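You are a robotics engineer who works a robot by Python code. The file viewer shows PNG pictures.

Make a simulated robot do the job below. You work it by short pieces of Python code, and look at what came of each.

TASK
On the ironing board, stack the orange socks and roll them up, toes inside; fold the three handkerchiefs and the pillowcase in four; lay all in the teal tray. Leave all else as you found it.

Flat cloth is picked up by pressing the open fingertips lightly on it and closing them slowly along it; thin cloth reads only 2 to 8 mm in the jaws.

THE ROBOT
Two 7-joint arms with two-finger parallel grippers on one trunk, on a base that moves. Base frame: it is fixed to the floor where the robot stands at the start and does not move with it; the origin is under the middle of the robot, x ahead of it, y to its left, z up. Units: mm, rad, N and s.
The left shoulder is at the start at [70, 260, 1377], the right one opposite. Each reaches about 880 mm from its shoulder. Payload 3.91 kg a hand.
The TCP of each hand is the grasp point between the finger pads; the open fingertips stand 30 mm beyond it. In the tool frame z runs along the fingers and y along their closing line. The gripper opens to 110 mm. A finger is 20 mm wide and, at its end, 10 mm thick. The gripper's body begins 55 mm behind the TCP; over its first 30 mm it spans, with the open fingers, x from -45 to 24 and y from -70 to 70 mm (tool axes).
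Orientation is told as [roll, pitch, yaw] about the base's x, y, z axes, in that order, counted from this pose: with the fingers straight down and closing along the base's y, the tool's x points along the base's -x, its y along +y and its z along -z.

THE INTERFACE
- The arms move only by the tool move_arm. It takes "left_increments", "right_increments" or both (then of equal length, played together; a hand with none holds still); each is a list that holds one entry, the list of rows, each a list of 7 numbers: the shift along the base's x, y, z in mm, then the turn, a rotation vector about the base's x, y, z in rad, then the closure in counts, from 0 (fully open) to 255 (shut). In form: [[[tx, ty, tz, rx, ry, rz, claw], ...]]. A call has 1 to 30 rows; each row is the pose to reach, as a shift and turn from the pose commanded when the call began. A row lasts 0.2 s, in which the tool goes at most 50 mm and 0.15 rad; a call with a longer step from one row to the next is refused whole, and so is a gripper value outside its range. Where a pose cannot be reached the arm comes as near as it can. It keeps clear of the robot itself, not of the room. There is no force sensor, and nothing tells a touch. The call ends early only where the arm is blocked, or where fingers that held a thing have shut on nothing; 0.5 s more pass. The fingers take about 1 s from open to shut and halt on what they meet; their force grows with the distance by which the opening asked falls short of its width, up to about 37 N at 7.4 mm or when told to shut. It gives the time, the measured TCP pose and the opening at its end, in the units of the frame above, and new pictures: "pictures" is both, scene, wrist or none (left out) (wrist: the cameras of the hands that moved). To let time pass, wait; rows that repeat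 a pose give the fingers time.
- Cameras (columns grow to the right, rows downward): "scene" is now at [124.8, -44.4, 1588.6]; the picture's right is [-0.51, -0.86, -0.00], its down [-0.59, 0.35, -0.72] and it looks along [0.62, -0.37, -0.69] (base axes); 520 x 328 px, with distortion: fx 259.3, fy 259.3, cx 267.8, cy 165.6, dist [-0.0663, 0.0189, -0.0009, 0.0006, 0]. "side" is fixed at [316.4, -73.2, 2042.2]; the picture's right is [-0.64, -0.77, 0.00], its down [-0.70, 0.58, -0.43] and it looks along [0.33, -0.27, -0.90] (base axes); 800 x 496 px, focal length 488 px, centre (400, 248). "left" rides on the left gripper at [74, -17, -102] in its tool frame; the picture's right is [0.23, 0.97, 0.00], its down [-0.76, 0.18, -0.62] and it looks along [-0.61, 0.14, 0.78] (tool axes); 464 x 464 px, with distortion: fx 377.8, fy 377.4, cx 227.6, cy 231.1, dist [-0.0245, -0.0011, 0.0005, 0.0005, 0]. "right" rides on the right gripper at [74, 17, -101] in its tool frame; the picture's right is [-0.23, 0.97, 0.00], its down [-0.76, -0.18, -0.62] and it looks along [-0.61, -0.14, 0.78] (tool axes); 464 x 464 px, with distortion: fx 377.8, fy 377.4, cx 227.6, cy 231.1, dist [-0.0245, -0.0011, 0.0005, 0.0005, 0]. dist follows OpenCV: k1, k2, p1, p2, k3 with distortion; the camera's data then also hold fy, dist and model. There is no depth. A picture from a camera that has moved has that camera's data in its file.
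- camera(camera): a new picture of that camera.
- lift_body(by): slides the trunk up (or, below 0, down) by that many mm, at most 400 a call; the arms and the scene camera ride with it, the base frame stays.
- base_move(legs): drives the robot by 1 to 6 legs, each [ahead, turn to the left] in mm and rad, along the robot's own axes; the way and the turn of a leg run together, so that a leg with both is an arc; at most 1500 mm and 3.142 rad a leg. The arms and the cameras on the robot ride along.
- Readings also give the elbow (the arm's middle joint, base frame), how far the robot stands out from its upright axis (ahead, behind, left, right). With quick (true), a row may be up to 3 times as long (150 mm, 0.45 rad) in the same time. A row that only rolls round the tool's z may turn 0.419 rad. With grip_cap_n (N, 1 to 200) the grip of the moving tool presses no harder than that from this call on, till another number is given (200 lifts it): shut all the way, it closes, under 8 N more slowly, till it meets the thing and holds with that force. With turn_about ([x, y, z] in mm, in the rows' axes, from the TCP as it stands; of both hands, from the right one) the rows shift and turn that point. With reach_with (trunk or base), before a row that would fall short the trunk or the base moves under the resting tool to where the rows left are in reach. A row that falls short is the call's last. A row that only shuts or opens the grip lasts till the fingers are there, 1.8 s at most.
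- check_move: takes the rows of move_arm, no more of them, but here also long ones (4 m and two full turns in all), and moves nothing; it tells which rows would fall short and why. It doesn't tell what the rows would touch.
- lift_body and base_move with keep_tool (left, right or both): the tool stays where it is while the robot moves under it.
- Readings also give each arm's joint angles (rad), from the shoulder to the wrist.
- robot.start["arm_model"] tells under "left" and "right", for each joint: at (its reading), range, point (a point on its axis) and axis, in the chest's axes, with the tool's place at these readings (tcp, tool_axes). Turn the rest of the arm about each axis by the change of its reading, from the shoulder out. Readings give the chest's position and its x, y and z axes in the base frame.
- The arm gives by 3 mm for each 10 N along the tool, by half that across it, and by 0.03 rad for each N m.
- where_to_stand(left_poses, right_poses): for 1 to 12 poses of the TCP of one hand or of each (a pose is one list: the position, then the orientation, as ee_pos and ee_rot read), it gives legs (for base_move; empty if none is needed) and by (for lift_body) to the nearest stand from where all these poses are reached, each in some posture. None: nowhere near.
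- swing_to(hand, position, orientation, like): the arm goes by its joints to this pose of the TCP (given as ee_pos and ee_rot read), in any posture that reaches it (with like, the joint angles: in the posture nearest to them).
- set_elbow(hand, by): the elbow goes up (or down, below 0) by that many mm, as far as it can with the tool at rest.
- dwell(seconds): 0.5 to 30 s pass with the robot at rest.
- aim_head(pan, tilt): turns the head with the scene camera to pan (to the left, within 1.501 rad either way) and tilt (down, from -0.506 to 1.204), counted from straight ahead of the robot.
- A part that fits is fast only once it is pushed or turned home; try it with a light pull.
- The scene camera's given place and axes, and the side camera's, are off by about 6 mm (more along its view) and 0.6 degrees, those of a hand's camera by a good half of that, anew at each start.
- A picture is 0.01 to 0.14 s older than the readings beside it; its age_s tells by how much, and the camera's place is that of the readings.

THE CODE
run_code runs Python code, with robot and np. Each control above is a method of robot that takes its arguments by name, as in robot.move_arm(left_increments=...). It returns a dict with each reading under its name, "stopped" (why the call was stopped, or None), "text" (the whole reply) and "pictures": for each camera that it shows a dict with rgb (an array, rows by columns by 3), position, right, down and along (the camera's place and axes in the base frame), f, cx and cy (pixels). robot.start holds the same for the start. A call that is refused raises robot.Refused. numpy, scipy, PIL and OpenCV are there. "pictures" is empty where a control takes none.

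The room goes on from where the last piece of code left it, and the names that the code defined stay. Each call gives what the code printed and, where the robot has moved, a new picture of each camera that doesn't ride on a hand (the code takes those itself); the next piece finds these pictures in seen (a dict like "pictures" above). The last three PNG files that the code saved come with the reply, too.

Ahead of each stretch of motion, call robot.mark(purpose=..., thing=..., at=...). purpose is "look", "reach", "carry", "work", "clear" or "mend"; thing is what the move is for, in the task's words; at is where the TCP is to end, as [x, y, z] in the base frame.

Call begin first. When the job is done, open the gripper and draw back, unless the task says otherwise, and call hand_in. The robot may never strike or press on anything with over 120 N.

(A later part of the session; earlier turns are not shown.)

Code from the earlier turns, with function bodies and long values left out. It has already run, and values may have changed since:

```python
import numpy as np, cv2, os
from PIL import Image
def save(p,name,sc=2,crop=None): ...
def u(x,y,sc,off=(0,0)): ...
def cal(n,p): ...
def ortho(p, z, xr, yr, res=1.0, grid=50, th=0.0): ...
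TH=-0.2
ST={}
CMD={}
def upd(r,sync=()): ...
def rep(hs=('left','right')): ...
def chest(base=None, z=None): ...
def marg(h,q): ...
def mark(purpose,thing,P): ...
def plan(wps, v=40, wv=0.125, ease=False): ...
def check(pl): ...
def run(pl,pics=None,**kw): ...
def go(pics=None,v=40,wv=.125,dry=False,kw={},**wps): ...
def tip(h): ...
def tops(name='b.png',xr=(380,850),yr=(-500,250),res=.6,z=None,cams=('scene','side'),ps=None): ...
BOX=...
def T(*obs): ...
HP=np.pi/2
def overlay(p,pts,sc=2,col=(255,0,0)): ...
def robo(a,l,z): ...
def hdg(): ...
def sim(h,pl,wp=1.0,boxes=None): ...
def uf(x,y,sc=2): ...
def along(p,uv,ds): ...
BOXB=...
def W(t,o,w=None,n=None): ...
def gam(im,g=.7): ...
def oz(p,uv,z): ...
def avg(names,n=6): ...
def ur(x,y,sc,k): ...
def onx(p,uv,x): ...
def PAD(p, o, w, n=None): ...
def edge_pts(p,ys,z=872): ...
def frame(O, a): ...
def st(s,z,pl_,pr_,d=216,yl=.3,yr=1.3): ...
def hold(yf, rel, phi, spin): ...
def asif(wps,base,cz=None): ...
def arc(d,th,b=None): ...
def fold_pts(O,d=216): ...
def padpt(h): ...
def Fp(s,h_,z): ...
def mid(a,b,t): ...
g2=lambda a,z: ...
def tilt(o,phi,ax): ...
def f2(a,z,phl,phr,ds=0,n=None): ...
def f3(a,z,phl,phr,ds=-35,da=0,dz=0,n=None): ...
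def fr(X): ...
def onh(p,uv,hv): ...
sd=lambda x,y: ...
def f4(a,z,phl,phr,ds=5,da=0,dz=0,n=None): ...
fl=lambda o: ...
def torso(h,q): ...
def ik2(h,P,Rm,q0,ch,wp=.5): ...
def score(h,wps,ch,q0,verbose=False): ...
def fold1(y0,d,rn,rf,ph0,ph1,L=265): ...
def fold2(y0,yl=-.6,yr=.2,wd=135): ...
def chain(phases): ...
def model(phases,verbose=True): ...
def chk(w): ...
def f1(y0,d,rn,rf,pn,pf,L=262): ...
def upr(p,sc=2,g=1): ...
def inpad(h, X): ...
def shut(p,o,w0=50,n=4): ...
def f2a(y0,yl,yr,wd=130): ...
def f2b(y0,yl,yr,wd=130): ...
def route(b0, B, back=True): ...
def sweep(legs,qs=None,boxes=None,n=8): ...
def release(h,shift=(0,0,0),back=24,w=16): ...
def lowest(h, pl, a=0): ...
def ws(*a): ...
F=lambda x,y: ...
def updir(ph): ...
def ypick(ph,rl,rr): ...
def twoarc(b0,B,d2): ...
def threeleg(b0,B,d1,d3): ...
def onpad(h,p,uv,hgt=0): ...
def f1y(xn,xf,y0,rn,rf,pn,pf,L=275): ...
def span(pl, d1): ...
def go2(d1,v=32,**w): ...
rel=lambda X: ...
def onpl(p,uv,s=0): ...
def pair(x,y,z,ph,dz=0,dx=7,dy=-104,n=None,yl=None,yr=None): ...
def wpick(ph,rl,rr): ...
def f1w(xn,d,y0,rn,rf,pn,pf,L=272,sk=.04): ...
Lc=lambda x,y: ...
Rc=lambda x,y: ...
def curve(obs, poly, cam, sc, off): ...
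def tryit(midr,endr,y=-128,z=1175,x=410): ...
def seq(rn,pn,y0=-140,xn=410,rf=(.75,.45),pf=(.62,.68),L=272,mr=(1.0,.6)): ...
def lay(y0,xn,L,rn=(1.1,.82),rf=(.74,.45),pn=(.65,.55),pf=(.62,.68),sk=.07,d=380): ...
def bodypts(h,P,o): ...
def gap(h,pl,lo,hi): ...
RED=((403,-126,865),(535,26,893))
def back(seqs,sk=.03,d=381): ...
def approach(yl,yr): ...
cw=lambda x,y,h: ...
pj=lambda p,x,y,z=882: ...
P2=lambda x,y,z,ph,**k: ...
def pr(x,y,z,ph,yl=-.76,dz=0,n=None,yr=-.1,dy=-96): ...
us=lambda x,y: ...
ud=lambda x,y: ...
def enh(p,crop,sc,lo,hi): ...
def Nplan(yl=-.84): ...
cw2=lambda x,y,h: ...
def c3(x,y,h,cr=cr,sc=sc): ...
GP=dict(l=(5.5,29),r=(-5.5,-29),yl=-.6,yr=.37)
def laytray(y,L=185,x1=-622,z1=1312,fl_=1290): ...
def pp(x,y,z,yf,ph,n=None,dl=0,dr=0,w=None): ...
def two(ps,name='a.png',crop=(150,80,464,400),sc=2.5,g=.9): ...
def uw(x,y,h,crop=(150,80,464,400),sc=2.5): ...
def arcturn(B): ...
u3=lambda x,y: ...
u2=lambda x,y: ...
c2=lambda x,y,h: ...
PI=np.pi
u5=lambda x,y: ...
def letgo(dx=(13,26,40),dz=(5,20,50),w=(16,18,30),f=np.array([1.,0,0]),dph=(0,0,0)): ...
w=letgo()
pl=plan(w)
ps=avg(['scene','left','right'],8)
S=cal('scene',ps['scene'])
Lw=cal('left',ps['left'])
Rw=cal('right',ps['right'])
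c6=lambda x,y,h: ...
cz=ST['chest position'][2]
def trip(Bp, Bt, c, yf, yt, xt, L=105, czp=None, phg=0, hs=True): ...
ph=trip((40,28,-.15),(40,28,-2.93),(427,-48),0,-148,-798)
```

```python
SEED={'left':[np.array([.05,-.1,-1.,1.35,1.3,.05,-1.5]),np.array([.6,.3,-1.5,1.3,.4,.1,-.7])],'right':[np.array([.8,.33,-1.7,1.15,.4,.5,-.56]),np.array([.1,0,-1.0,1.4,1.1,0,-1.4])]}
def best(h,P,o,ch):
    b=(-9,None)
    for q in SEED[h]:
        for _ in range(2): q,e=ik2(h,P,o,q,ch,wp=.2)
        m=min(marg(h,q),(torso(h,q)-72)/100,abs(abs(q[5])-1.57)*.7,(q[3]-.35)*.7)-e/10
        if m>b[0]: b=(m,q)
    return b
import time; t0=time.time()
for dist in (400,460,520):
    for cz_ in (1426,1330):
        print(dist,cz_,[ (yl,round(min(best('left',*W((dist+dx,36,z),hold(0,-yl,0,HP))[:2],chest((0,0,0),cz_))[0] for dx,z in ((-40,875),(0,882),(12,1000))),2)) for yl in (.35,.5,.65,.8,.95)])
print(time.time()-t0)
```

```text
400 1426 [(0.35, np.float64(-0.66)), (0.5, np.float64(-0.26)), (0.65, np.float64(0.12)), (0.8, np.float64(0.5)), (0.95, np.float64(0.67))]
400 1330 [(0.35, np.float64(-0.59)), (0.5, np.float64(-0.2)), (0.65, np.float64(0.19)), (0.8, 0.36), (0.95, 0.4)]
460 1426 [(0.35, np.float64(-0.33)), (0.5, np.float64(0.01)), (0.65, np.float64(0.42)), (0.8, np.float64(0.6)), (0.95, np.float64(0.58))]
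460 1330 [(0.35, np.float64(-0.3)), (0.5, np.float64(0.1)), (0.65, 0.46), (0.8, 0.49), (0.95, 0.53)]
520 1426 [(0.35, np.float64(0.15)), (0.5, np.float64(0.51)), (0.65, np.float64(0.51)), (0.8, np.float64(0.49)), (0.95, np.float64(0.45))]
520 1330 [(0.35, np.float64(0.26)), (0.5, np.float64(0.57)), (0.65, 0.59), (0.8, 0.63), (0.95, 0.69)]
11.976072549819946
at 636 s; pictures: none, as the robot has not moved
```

```python
def trip(Bp,Bt,c,yf,yt,xt,L=105,czp=None,phg=0,zlow=880):
    f=np.array([np.cos(yf),np.sin(yf)]); c=np.array(c,float); hf=np.array([np.cos(Bp[2]),np.sin(Bp[2])]); B=np.array(Bp[:2]); ym=(yf+Bp[2])/2
    down=ws(pp(*(B+690*hf),1260,Bp[2],.6),pp(*((B+660*hf+c+130*f)/2),1090,ym,.15),pp(*(c+5*f),990,yf,0),pp(*(c-42*f),935,yf,phg/2),pp(*(c-42*f),zlow,yf,phg),pp(*c,882,yf,phg))
    up=ws(pp(*(c+12*f),960,yf,.05),pp(*(c+90*f),1080,yf,.1),pp(*((B+680*hf)*.7+.3*(c+90*f)),1280,ym,.25),pp(*(B+690*hf),1475,Bp[2]+(PI-Bt[2]%(2*PI)),.5))
    lay=ws(pp(xt+12,yt,1290+L+40,PI,.55),pp(xt+14,yt,1290+L-5,PI,.65),pp(xt+50,yt,1290+L-45,PI,.85),pp(xt+L,yt,1310,PI,1.15))
    return [(Bp,czp or cz,down),(Bp,czp or cz,up),(Bt,cz,lay)]
GP.update(l=(0,36),r=(0,-36),yl=-.62,yr=.62)
for Bp,Bt in (((-40,-30,-.04),(-40,-30,-2.98)),((-60,-40,0),(-60,-40,-3.0))):
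    ph=trip(Bp,Bt,(424,-48),0,-148,-798); print(Bp,Bt,chk(chain(ph))[:220])
model(trip((-50,-40,-.02),(-50,-40,-3.0),(424,-48),0,-148,-798))
```

```text
(-40, -30, -0.04) (-40, -30, -2.98) every row is in reach
(-60, -40, 0) (-60, -40, -3.0) every row is in reach
left
  base [-50.   -40.    -0.02]
     [ 641.  -18. 1260.] [ 1.45  0.55 -1.47  1.75 -0.54 -0.47  0.52] m 0.53 elb [ 364.  385. 1388.] board 346 rail 131
     [ 582.  -15. 1090.] [ 0.78  0.53 -1.52  1.69  0.51 -0.38 -0.62] m 0.67 elb [ 271.  378. 1185.] board 148 coat 212
     [429. -12. 990.] [ 0.29  0.48 -1.45  1.66  0.79 -0.01 -1.08] m 0.67 elb [ 131.  364. 1092.] board 69 coat 337
     [382. -12. 935.] [ 0.13  0.42 -1.39  1.51  0.79  0.17 -1.11] m 0.43 elb [  82.  345. 1073.] board 47 coat 394
     [382. -12. 880.] [ 0.09  0.32 -1.29  1.24  0.75  0.36 -1.04] m 0.36 elb [  68.  307. 1060.] board 42 coat 419
     [424. -12. 882.] [ 0.15  0.29 -1.24  1.18  0.68  0.36 -1.01] m 0.58 elb [  91.  298. 1061.] board 0 coat 388
  base [-50.   -40.    -0.02]
     [436. -12. 960.] [ 0.18  0.43 -1.23  1.58  0.6   0.06 -1.1 ] m 0.83 elb [ 101.  349. 1078.] board 39 coat 342
     [ 514.  -12. 1080.] [ 0.39  0.5  -1.15  1.85  0.42 -0.33 -1.  ] m 0.66 elb [ 171.  373. 1112.] board 134 coat 254
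     [ 595.  -16. 1280.] [ 0.95  0.55 -1.01  2.01 -0.31 -0.78 -0.2 ] m 0.5 elb [ 311.  389. 1244.] board 324 rail 170
     [ 646.  -18. 1475.] [ 1.67  0.49 -1.1   1.59 -0.95 -0.21  0.51] m 0.51 elb [ 371.  367. 1476.] board 540 rail 139
  base [-50. -40.  -3.]
     [-786. -184. 1435.] [ 1.66  0.44 -1.21  1.36 -0.85 -0.08  0.38] m 0.62 elb [-412. -491. 1470.] board 690 side 358
     [-784. -184. 1390.] [ 1.65  0.44 -1.28  1.34 -0.84 -0.04  0.43] m 0.62 elb [-414. -490. 1462.] board 690 side 360
     [-748. -184. 1350.] [ 1.68  0.46 -1.38  1.4  -0.91  0.05  0.62] m 0.56 elb [-409. -496. 1472.] board 690 side 353
     [-693. -184. 1310.] [ 1.76  0.47 -1.53  1.45 -0.97  0.26  0.85] m 0.5 elb [-405. -497. 1493.] board 690 side 352
right
  base [-50.   -40.    -0.02]
     [ 639.  -90. 1260.] [ 1.5   0.56 -1.56  1.76 -0.49 -0.46  0.56] m 0.55 elb [ 348. -481. 1403.] board 346 rail 132
     [ 582.  -87. 1090.] [ 0.82  0.53 -1.57  1.67  0.51 -0.37 -0.59] m 0.68 elb [ 261. -470. 1192.] board 148 iron 180
     [429. -84. 990.] [ 0.32  0.49 -1.48  1.65  0.78 -0.   -1.05] m 0.69 elb [ 125. -455. 1098.] board 69 iron 243
     [382. -84. 935.] [ 0.17  0.44 -1.42  1.51  0.78  0.18 -1.08] m 0.54 elb [  76. -436. 1077.] board 47 iron 267
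     [382. -84. 880.] [ 0.11  0.33 -1.32  1.24  0.74  0.36 -1.01] m 0.47 elb [  62. -397. 1063.] board 42 iron 268
     [424. -84. 882.] [ 0.17  0.3  -1.27  1.17  0.66  0.37 -0.98] m 0.57 elb [  86. -387. 1064.] board 0 iron 246
  base [-50.   -40.    -0.02]
     [436. -84. 960.] [ 0.21  0.45 -1.26  1.57  0.58  0.07 -1.07] m 0.85 elb [  94. -439. 1082.] board 39 iron 240
     [ 514.  -84. 1080.] [ 0.42  0.51 -1.17  1.84  0.39 -0.3  -0.96] m 0.68 elb [ 163. -465. 1118.] board 134 iron 220
     [ 595.  -88. 1280.] [ 0.96  0.56 -1.03  2.   -0.31 -0.75 -0.18] m 0.51 elb [ 295. -486. 1249.] board 334 rail 171
     [ 634.  -89. 1475.] [ 1.82  0.46 -1.29  1.75 -1.03 -0.5   0.93] m 0.44 elb [ 352. -448. 1522.] board 559 rail 150
  base [-50. -40.  -3.]
     [-786. -112. 1435.] [ 1.76  0.42 -1.37  1.54 -0.86 -0.42  0.77] m 0.6 elb [-521.  282. 1501.] board 742 coat 747
     [-784. -112. 1390.] [ 1.72  0.42 -1.41  1.53 -0.86 -0.38  0.81] m 0.61 elb [-524.  281. 1486.] board 742 coat 747
     [-748. -112. 1350.] [ 1.75  0.42 -1.47  1.58 -0.93 -0.26  1.02] m 0.54 elb [-522.  282. 1493.] board 742 coat 747
     [-693. -112. 1310.] [ 1.79  0.42 -1.56  1.63 -0.96 -0.04  1.27] m 0.5 elb [-520.  281. 1505.] board 742 coat 747
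at 636 s; pictures: scene, side
```

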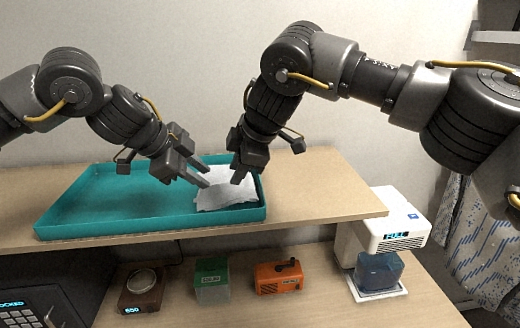

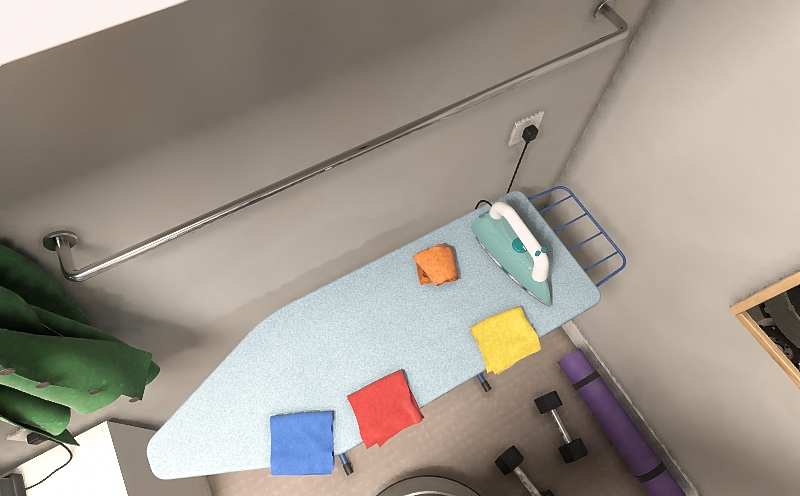

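```python
Bp=(-50,-40,2*PI-.02); legs=arcturn(Bp); print(legs); sweep(legs)
c,_=chest(); b=(c[0],c[1],hdg()); print([np.round(arc(legs[0][0]*t,legs[0][1]*t,b),0)[:2] for t in (.25,.5,.75,1)])
```

```text
[[125.68685959813939, 1.5977924756560036], [0, 1.6713928315235829]]
end [-50.   -40.    -0.02] {'shelf': (64, 'left'), 'tray': (26, 'left'), 'dehum': (432, 'right'), 'bwall': (256, 'right'), 'board': (467, 'left'), 'iron': (326, 'left'), 'rail': (138, 'left'), 'wall': (229, 'left'), 'coat': (132, 'left'), 'side': (190, 'left'), 'plug': (456, 'left')}
[array([ 8., 27.]), array([-20.,  13.]), array([-40., -10.]), array([-50., -40.])]
at 636 s; pictures: none, as the robot has not moved
```

```python
mark('reach','red handkerchief',(400,-12,882))
r=upd(robot.base_move(legs=legs),('left','right')); print(r['stopped'],chest()[0].round(),hdg())
r=upd(robot.aim_head(pan=0.0,tilt=0.72),('left','right'))
ps=avg(['scene','side'],4); tops('b.png',(340,660),(-480,260),.6,ps=ps)
```

```text
None [ -47.  -43. 1427.] 0.026000000000000023
at 646 s; pictures: scene, side, b.png
```

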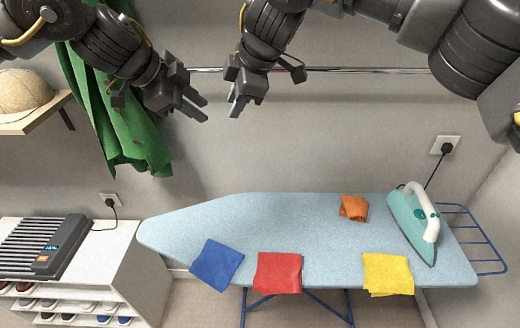

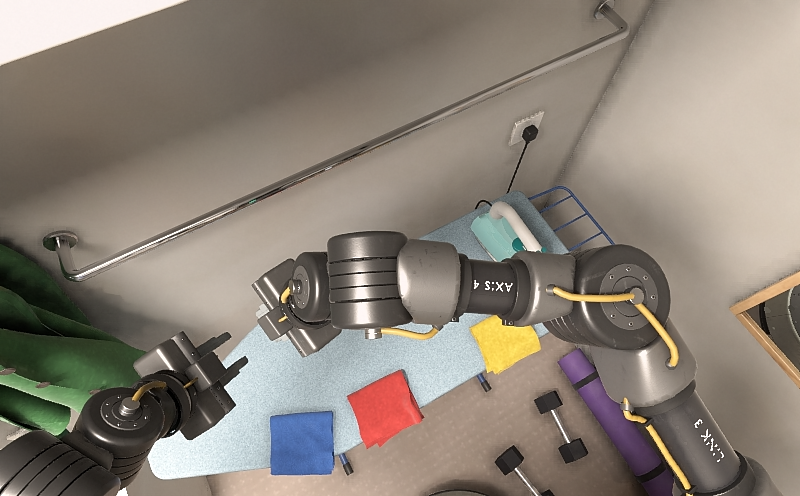

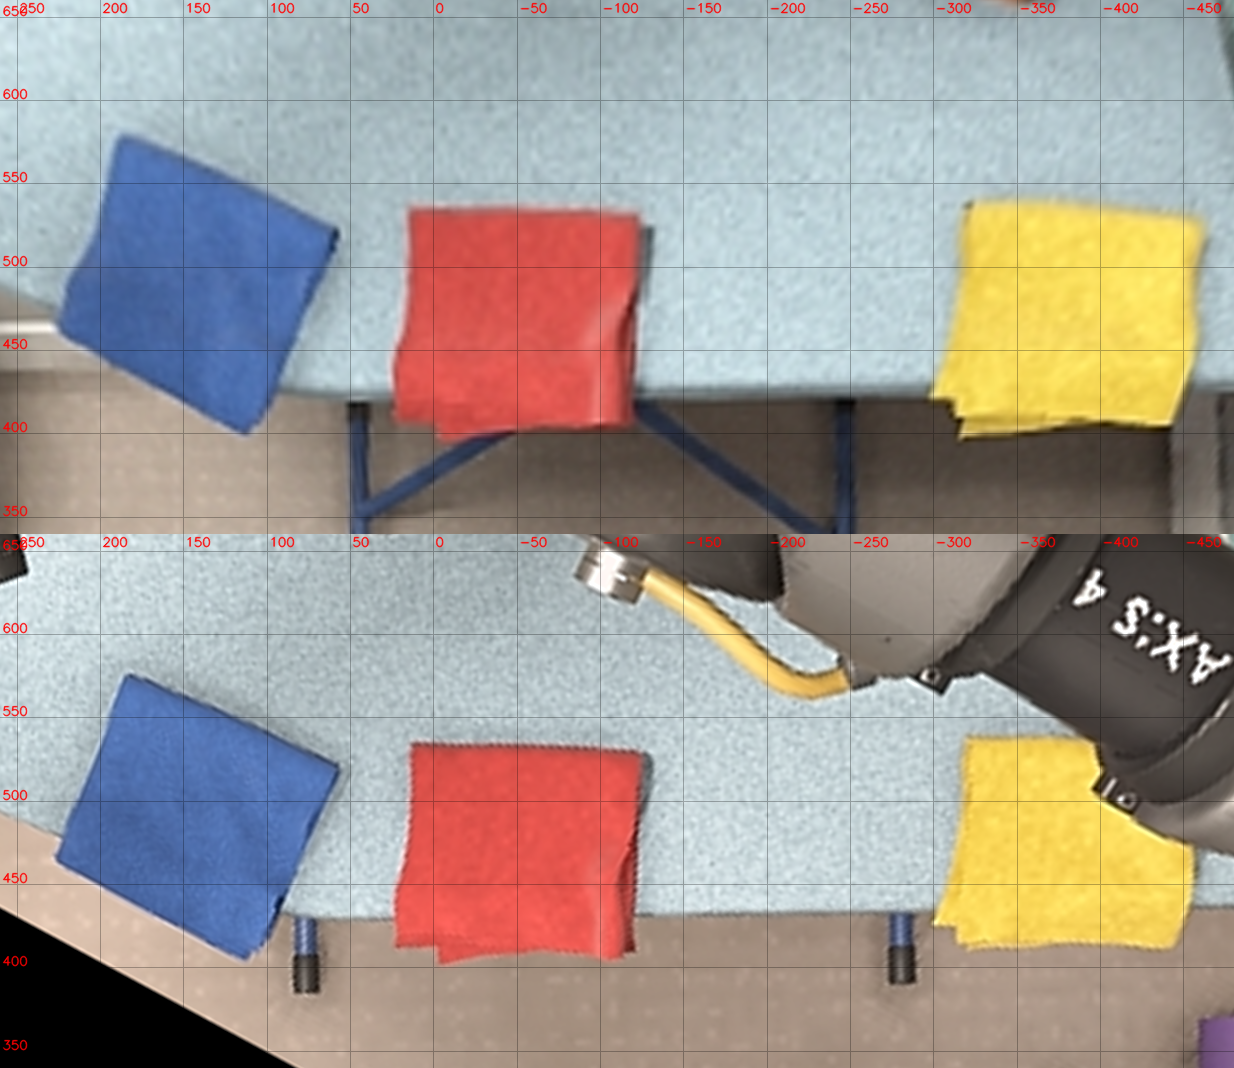

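```python
GP.update(l=(0,36),r=(0,-36),yl=-.55,yr=.55)
def opn(w,ws_): return {h:[(x[0],x[1],a,x[3]) for x,a in zip(v,ws_)] for h,v in w.items()}
dn=opn(ws(pp(635,-20,1255,0,.6),pp(585,-50,1090,0,.15),pp(430,-56,992,0,0),pp(384,-56,935,0,0),pp(386,-56,880,0,0)),(36,44,52,58,58))
for h,s in (('left',1),('right',-1)):
    for k in (3,4): x=dn[h][k]; dn[h][k]=(x[0]+[0,s*18,0],)+x[1:]
pl=plan(dn,46,.14); t=check(pl); print(len(pl['left']),t,[min(gap(h,pl,*RED)) for h in pl],min(gap('left',pl,(400,55,865),(580,230,897))))
for h in pl: sim(h,pl,boxes={**BOXB,**BOX})
if t=='every row is in reach':
    run(pl); rep(); ps=avg(['left','right'],4); two(ps,'c.png',(130,100,464,380),2.6)
```

```text
19 every row is in reach [47, 53] 40
left model end q [ 0.12  0.29 -1.38  1.21  0.85  0.31 -0.99] err 0.0 clear {'board': 38, 'iron': 438, 'rail': 122, 'wall': 207, 'coat': 136, 'side': 880, 'plug': 652, 'shelf': 497, 'tray': 520, 'dehum': 619, 'bwall': 863} elbow [  66.  300. 1059.]
right model end q [ 0.08  0.37 -1.33  1.25  0.87  0.33 -0.97] err 0.0 clear {'board': 38, 'iron': 178, 'rail': 120, 'wall': 207, 'coat': 294, 'side': 374, 'plug': 476, 'shelf': 508, 'tray': 520, 'dehum': 923, 'bwall': 876} elbow [  69. -408. 1064.]
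left pos [360.4  13.7 880.2] err [-0.1 -0.   0.2] rot err [ 0.002 -0.001 -0.002] w 57.7 q [ 0.31  0.27 -1.82  1.1   1.18  0.08 -0.74] elbow [ 118.  293. 1069.]
right pos [ 361.3 -125.1  880. ] err [0.8 0.6 0. ] rot err [ 0.    -0.     0.001] w 57.4 q [ 0.27  0.35 -1.75  1.15  1.18  0.12 -0.75] elbow [ 120. -401. 1072.]
t 651.1 stopped None chest z 1426.7
at 651 s; pictures: scene, side, c.png
```

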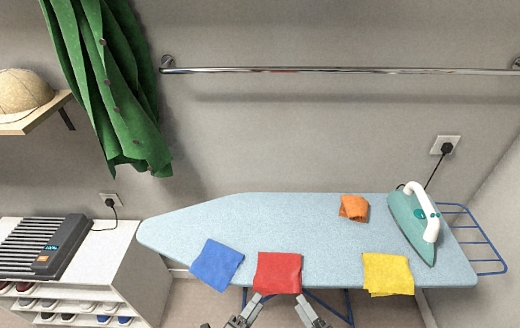

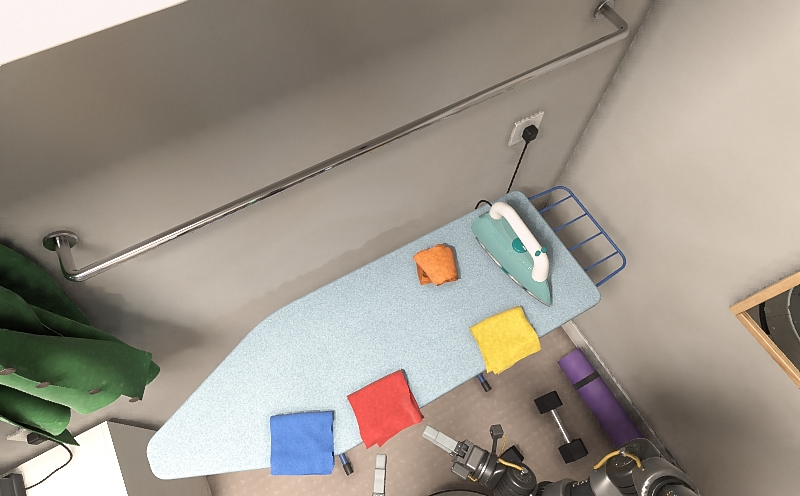

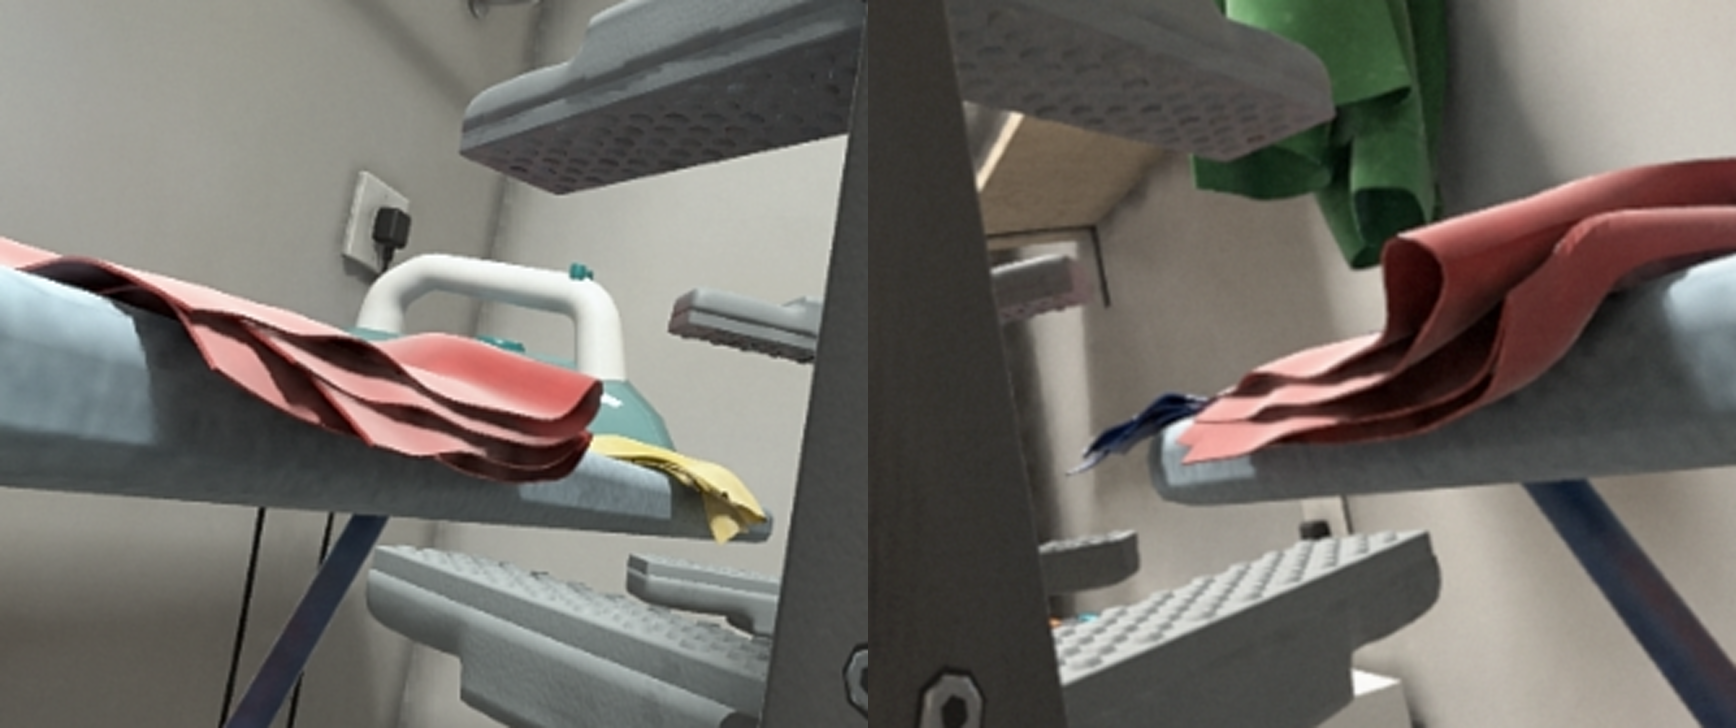

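```python
oL=hold(0,-.55,0,HP); oR=hold(0,.55,0,-HP)
wl=[PAD((424,-20,854),oL,56,3)]+shut((424,-20,881),oL,n=4); wr=[PAD((425,-92,854),oR,56,3)]+shut((425,-92,881),oR,n=4)
mark('reach','red handkerchief',wl[-1][0]); go(left=wl,right=wr)
ps=avg(['left','right','side'],3); two(ps,'c.png',(130,100,464,380),2.6)
tops('b.png',(340,600),(-180,80),.35,cams=('side',),ps=ps)
```

```text
left pos [398.6  -4.9 882. ] err [ 0.2 -0.6  0. ] rot err [ 0.001 -0.003 -0.002] w 3.0 q [ 0.35  0.22 -1.77  1.01  1.11  0.09 -0.7 ] elbow [ 136.  270. 1071.]
right pos [ 399.6 -107.2  882.3] err [0.1 0.5 0.3] rot err [ 0.001 -0.001  0.002] w 3.0 q [ 0.31  0.3  -1.71  1.08  1.11  0.12 -0.71] elbow [ 139. -382. 1073.]
t 654.0 stopped None chest z 1426.7
at 654 s; pictures: scene, side, c.png, b.png
```

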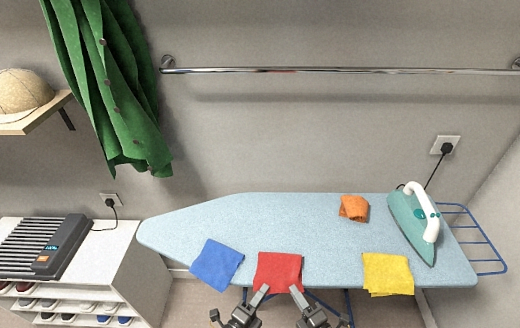

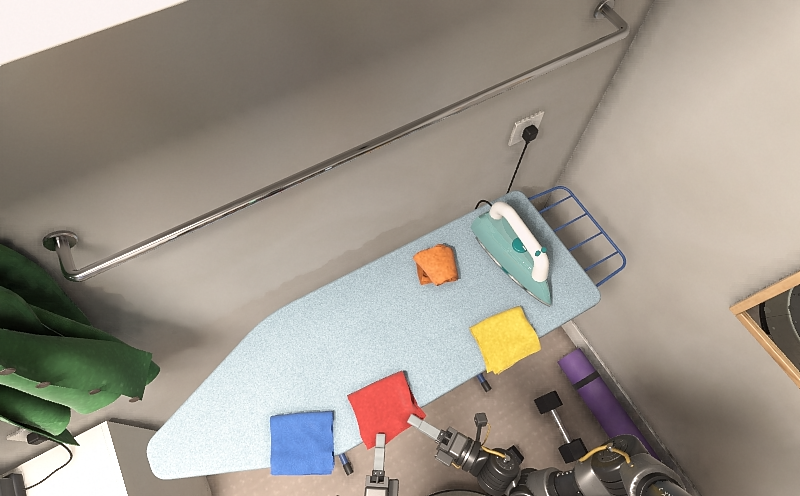

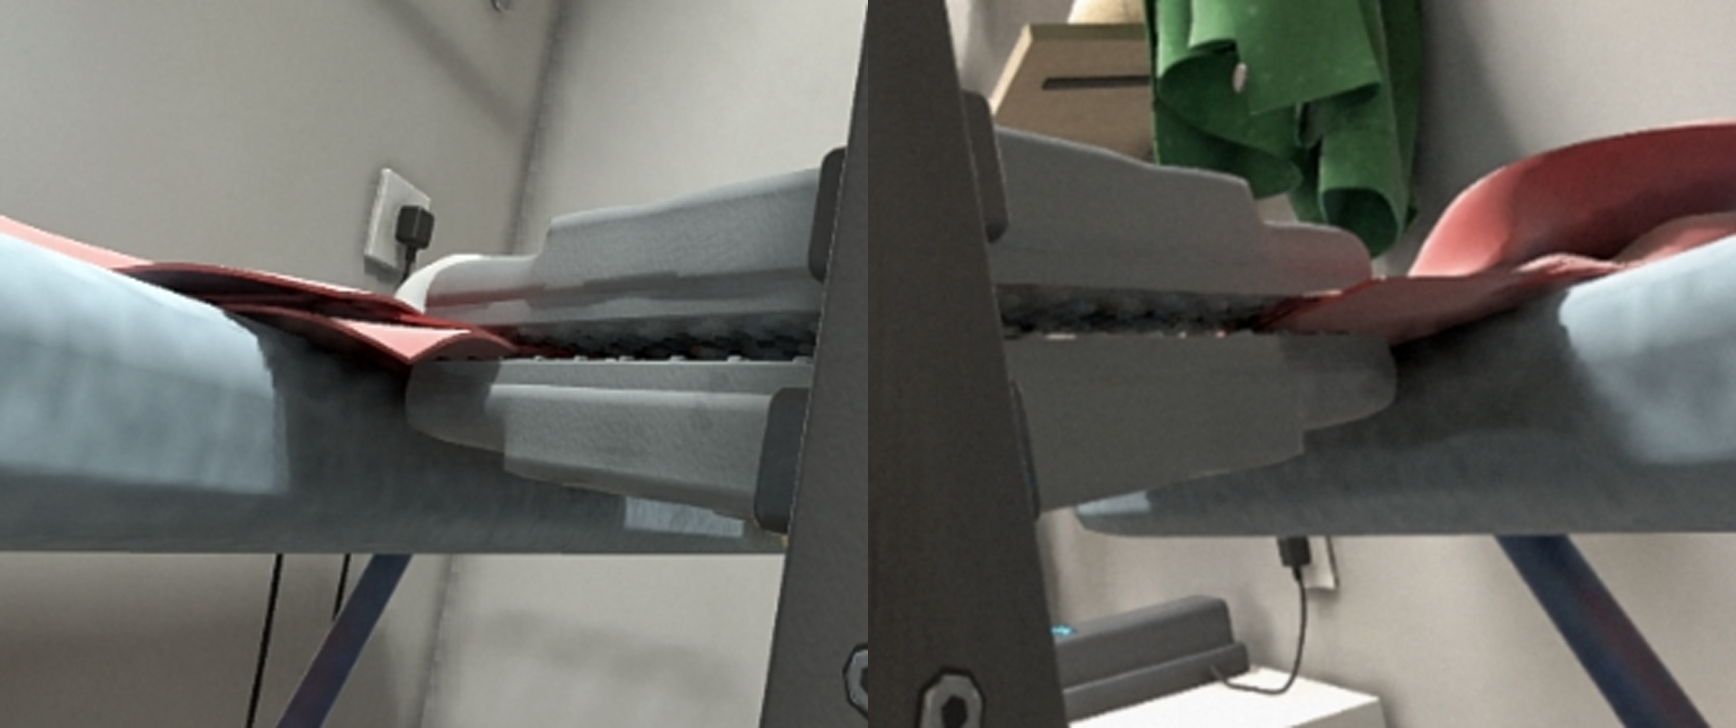

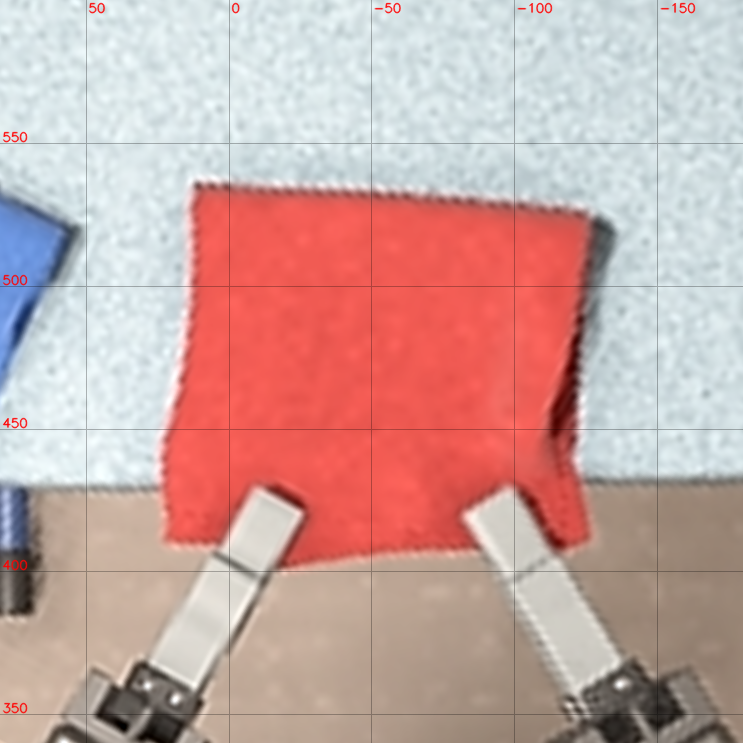

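```python
def carrypose(head_t,r=690,z=1475,ph=.55):
    c=chest()[0]; h=hdg(); return pp(c[0]+r*np.cos(h),c[1]+r*np.sin(h),z,h+(PI-head_t%(2*PI)),ph)
Ht=-3.0
up=ws(pp(436,-56,960,0,.05),pp(505,-52,1070,0,.12),pp(600,-38,1280,-.05,.3),carrypose(Ht))
mark('carry','red handkerchief',(-698,-150,1310)); go(v=46,**up)
legs=[[0,float(Ht-hdg())]]; print(legs); sweep(legs,n=24)
```

```text
left pos [ 626.4   28.3 1488.3] err [-0.6 -0.4 -0.1] rot err [-0.001 -0.003  0.006] w 3.0 q [ 1.86  0.51 -1.38  1.61 -0.86 -0.16  0.69] elbow [ 341.  381. 1532.]
right pos [ 614.6  -74.1 1489.1] err [-0.5 -0.1  0.7] rot err [-0.003  0.001 -0.001] w 3.0 q [ 1.82  0.38 -1.22  1.68 -1.19 -0.52  1.  ] elbow [ 377. -409. 1527.]
t 658.3 stopped None chest z 1426.8
[[0, -3.026]]
end [-47.07 -43.11  -3.  ] {'shelf': (150, 'right'), 'tray': (118, 'right'), 'dehum': (349, 'right'), 'bwall': (151, 'left'), 'board': (526, 'left'), 'iron': (412, 'left'), 'rail': (136, 'left'), 'wall': (193, 'left'), 'coat': (148, 'left'), 'side': (145, 'left'), 'plug': (493, 'left')}
at 659 s; pictures: scene, side
```

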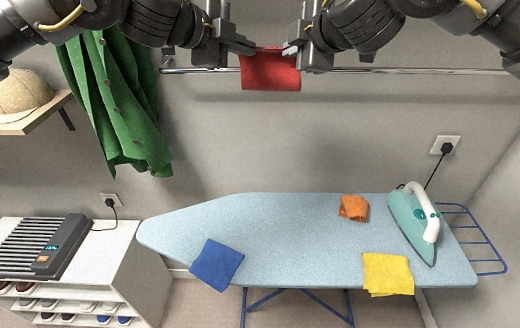

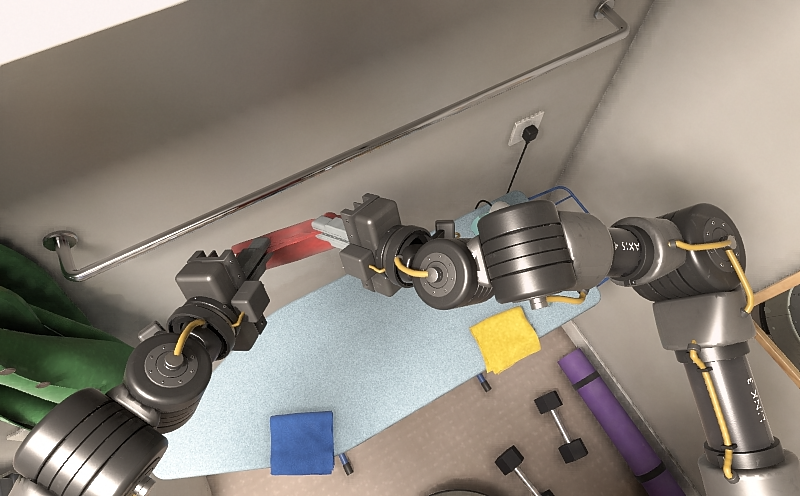

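```python
r=upd(robot.base_move(legs=legs),('left','right')); print(r['stopped'],chest()[0].round(),hdg(),tip('left').round(),tip('right').round())
ps=avg(['scene'],6); S=cal('scene',ps['scene']); save(ps['scene'],'a.png',4,(130,20,420,200))
Image.fromarray(ortho(S,1292,(-860,-520),(-400,130),.45,50,TH)[::-1,::-1]).save('b.png')
```

```text
None [ -51.  -43. 1427.] 3.3200000000000003 [-728. -206. 1474.] [-731. -134. 1475.]
at 666 s; pictures: scene, side, a.png, b.png
```

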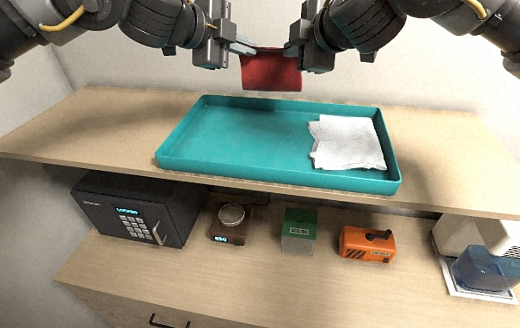

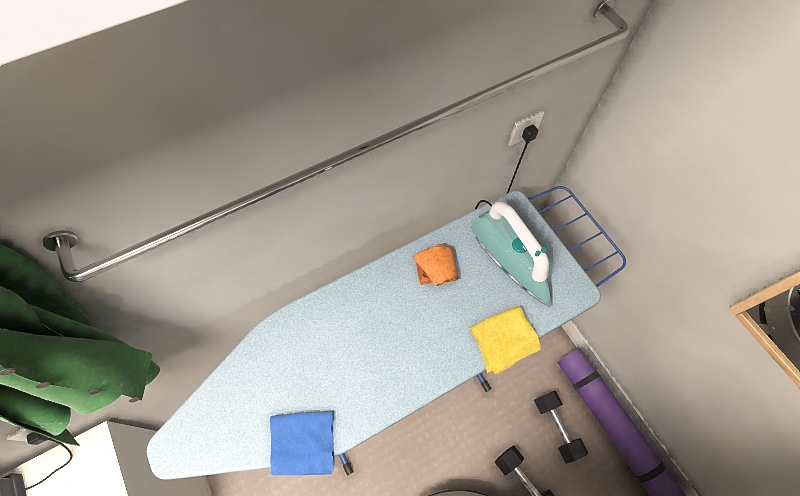

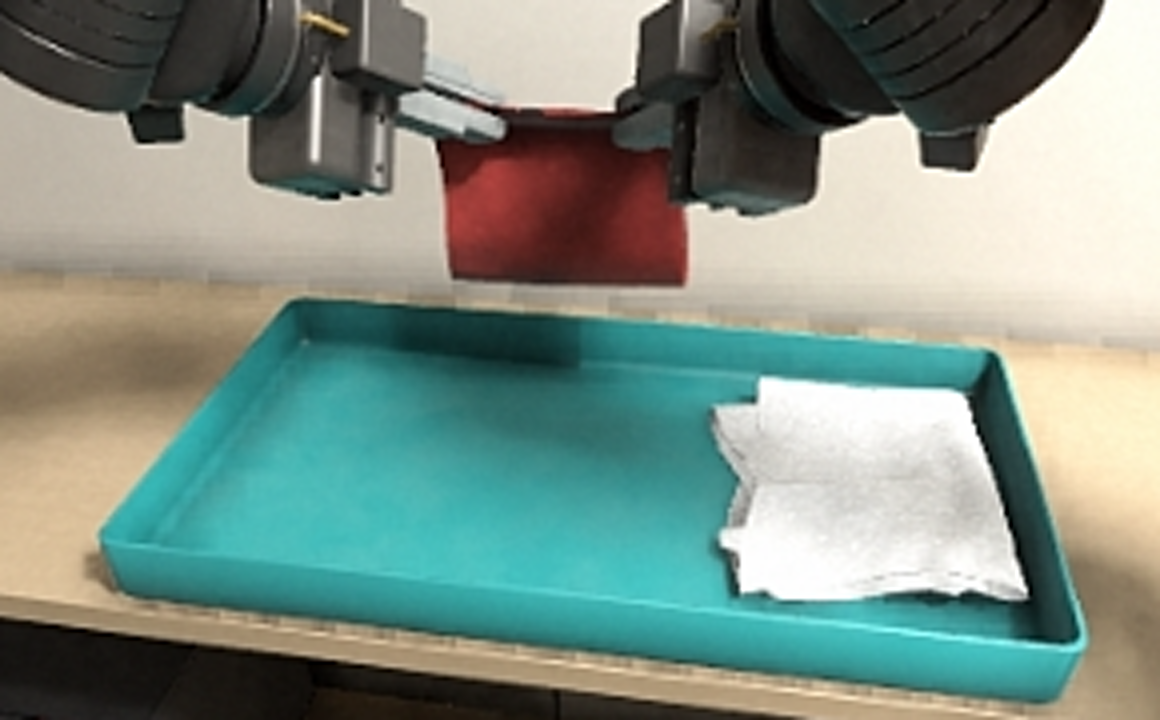

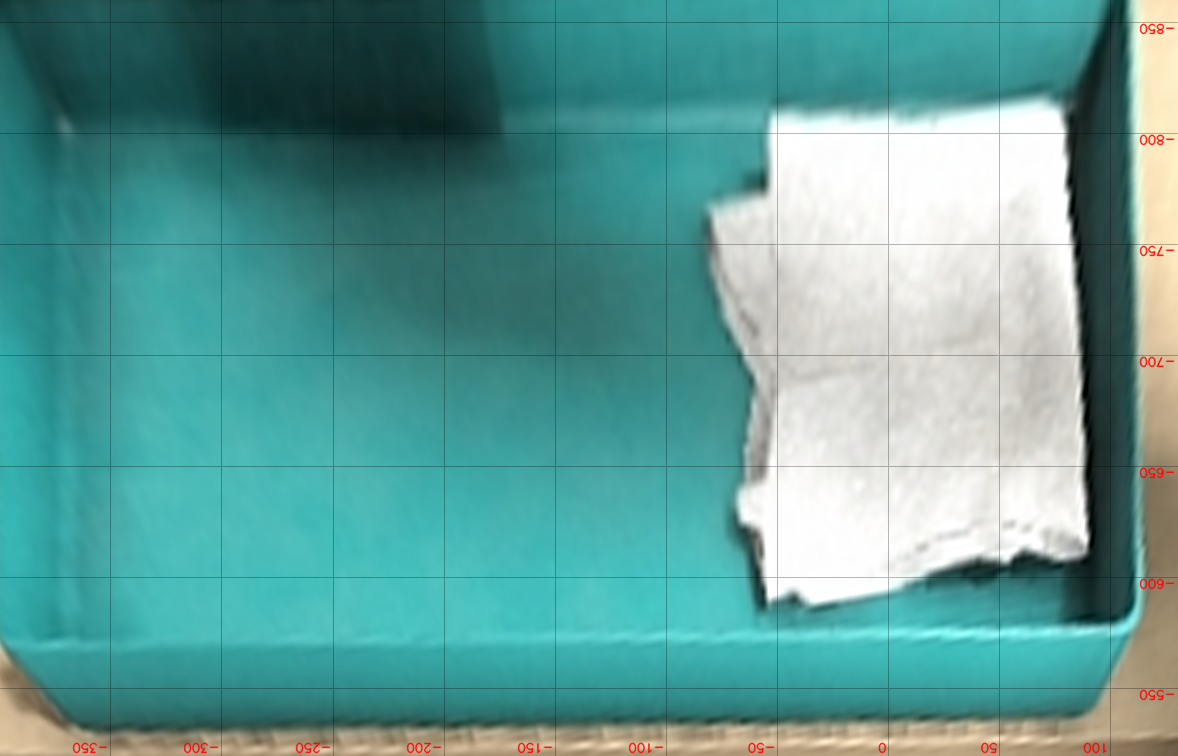

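```python
u4=lambda x,y:u(x,y,4,(130,20))
print([[onx(S,u4(*p),x).round() for p in ((453,277),(686,286))] for x in (-730,-745)])
def laywp(xt,yt,L,zf=1289,yf=PI,ze=1308,p1=1.12):
    return ws(pp(xt+14,yt,zf+L+45,yf,.58),pp(xt+13,yt,zf+L-4,yf,.66),pp(xt+45,yt,zf+L-40,yf,.84),pp(xt+L-22,yt,ze+16,yf,p1-.08),pp(xt+L+4,yt,ze,yf,p1))
w=laywp(-803,-153,103); pl=plan(w,26); t=check(pl)
print(len(pl['left']),t,[min(gap(h,pl,(-549,-372,1283),(-540,99,1322))) for h in pl],[min(gap(h,pl,(-800,-80,1283),(-590,90,1315))) for h in pl],[min(gap(h,pl,(-815,-372,1280),(-540,99,1290))) for h in pl],[min(gap(h,pl,(-820,-372,1280),(-806,99,1322))) for h in pl])
```

```text
[[array([-730., -236., 1383.]), array([-730., -102., 1388.])], [array([-745., -240., 1376.]), array([-745., -103., 1381.])]]
11 every row is in reach [56, 56] [125, 16] [41, 41] [99, 99]
at 666 s; pictures: scene, side
```

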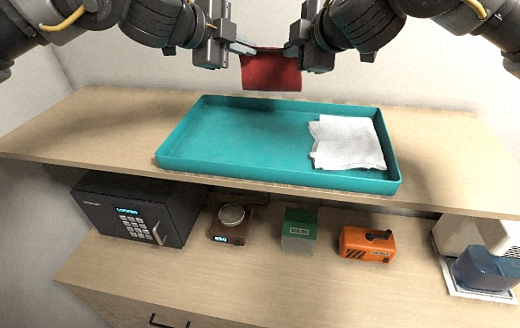

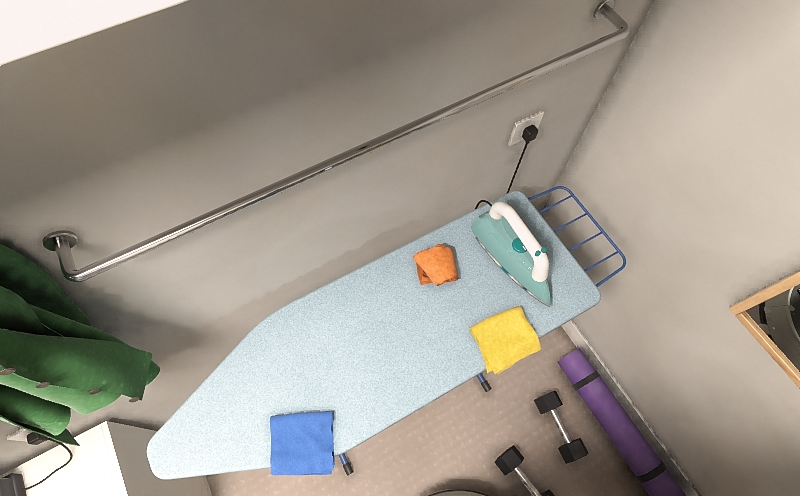

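```python
w=laywp(-803,-152,100); go(v=26,**w)
ps=avg(['scene','left','right'],4); save(ps['scene'],'a.png',4,(130,20,420,200)); two(ps,'c.png',(0,0,464,464),1.6)
```

```text
left pos [-688.2 -203.3 1330.9] err [-0.4  0.4 -0.1] rot err [ 0.001 -0.005 -0.004] w 3.0 q [ 1.72  0.37 -1.45  1.37 -1.08  0.17  0.79] elbow [-405. -483. 1486.]
right pos [-687.9 -100.2 1330.8] err [-0.1  0.2 -0.2] rot err [-0.001  0.001 -0.002] w 3.0 q [ 1.65  0.4  -1.28  1.62 -1.25 -0.2   1.22] elbow [-538.  256. 1465.]
t 668.7 stopped None chest z 1426.5
at 669 s; pictures: scene, side, a.png, c.png
```

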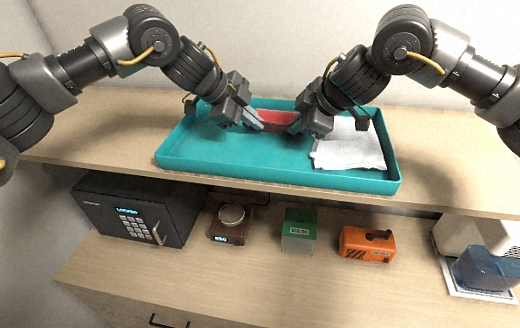

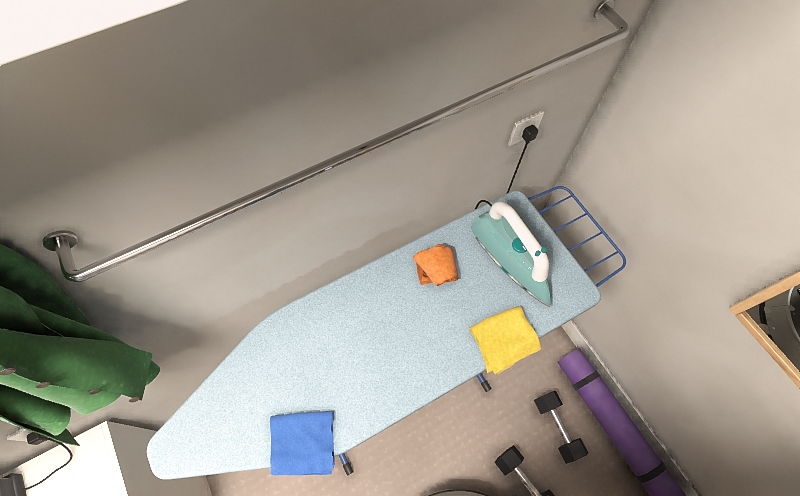

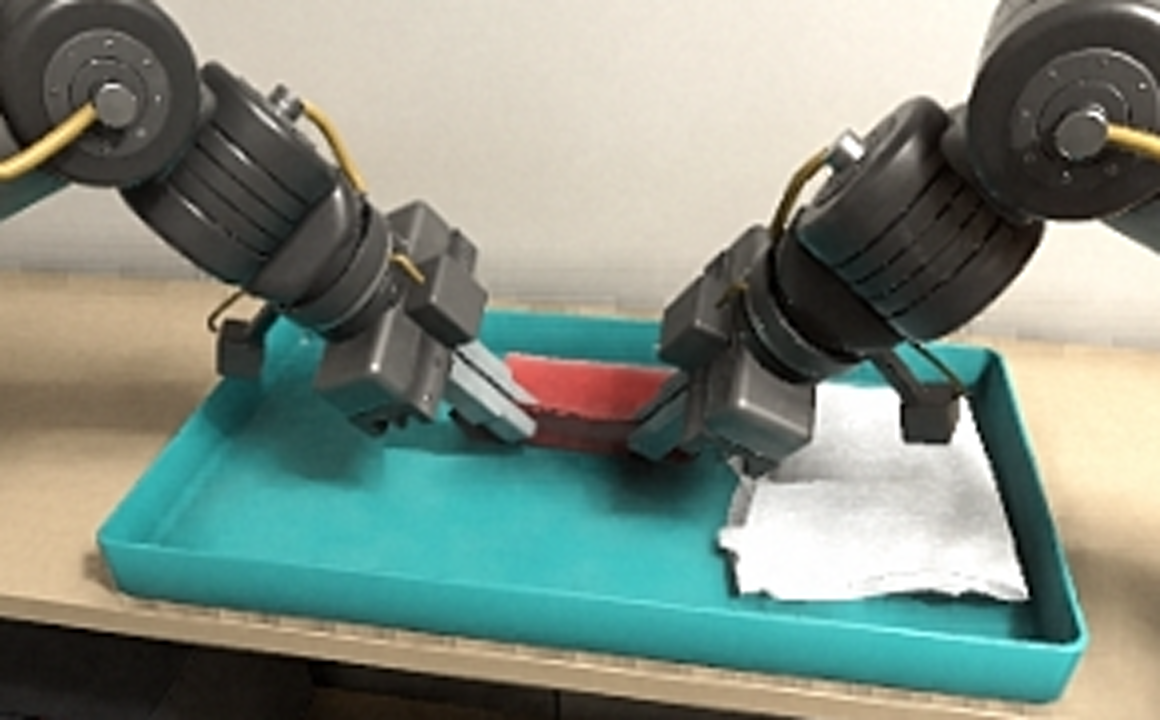

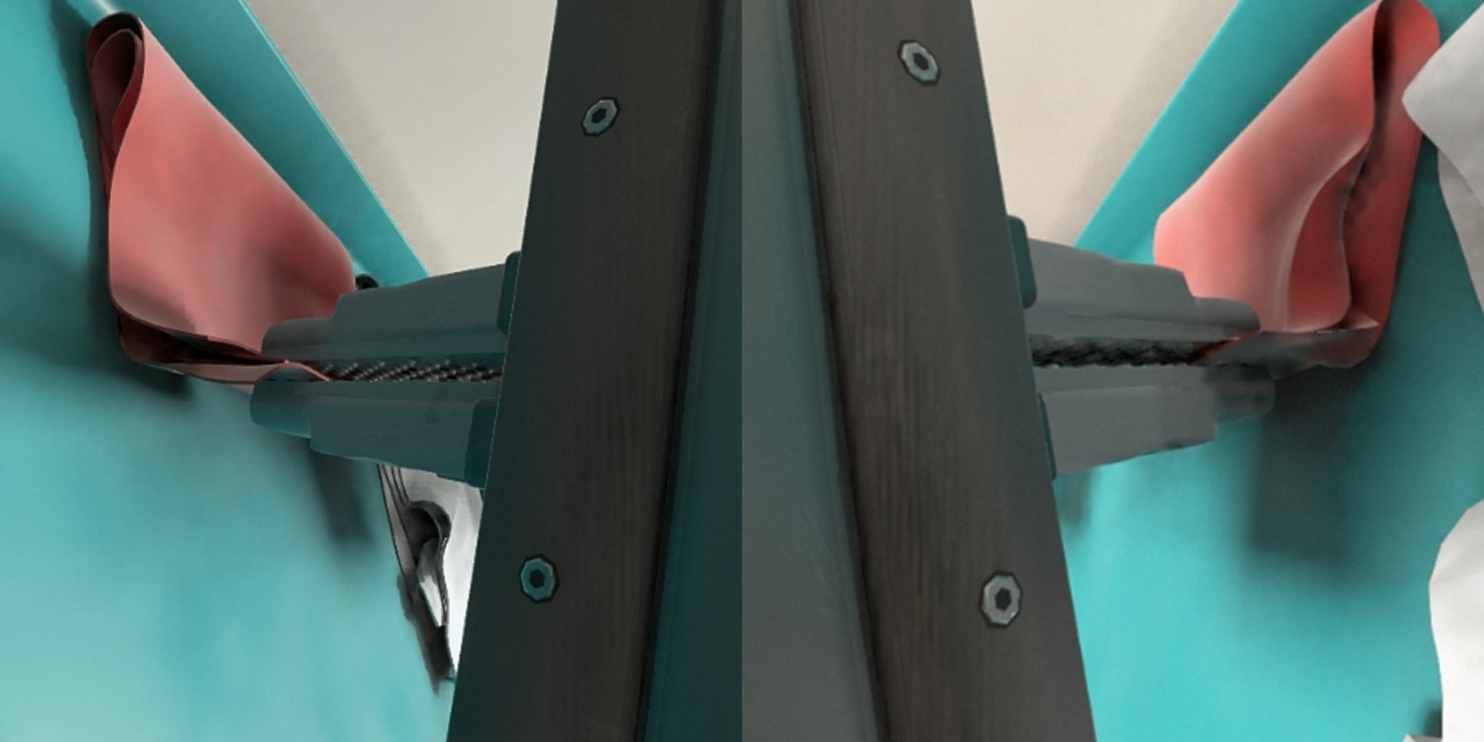

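```python
w=letgo(dx=(12,24,40),dz=(5,22,62)); mark('clear','red handkerchief',w['left'][-1][0]); go(**w)
ps=avg(['scene','left','right'],4); save(ps['scene'],'a.png',4,(130,20,420,200))
S=cal('scene',ps['scene']); Lw=cal('left',ps['left']); Rw=cal('right',ps['right'])
Image.fromarray(np.hstack([ortho(p,1294,(-830,-600),(-270,-40),.4,50,TH)[::-1,::-1] for p in (S,Lw,Rw)])).save('b.png')
```

```text
left pos [-660.1 -203.6 1399.5] err [0.3 0.1 0.4] rot err [-0.001 -0.003  0.001] w 30.0 q [ 1.83  0.4  -1.38  1.45 -1.18  0.22  0.89] elbow [-392. -491. 1526.]
right pos [-660.1 -101.  1399.1] err [ 0.4 -0.6 -0. ] rot err [-0.001  0.001 -0.002] w 30.0 q [ 1.85  0.41 -1.36  1.68 -1.25 -0.07  1.38] elbow [-524.  259. 1533.]
t 671.7 stopped None chest z 1427.2
at 672 s; pictures: scene, side, a.png, b.png
```

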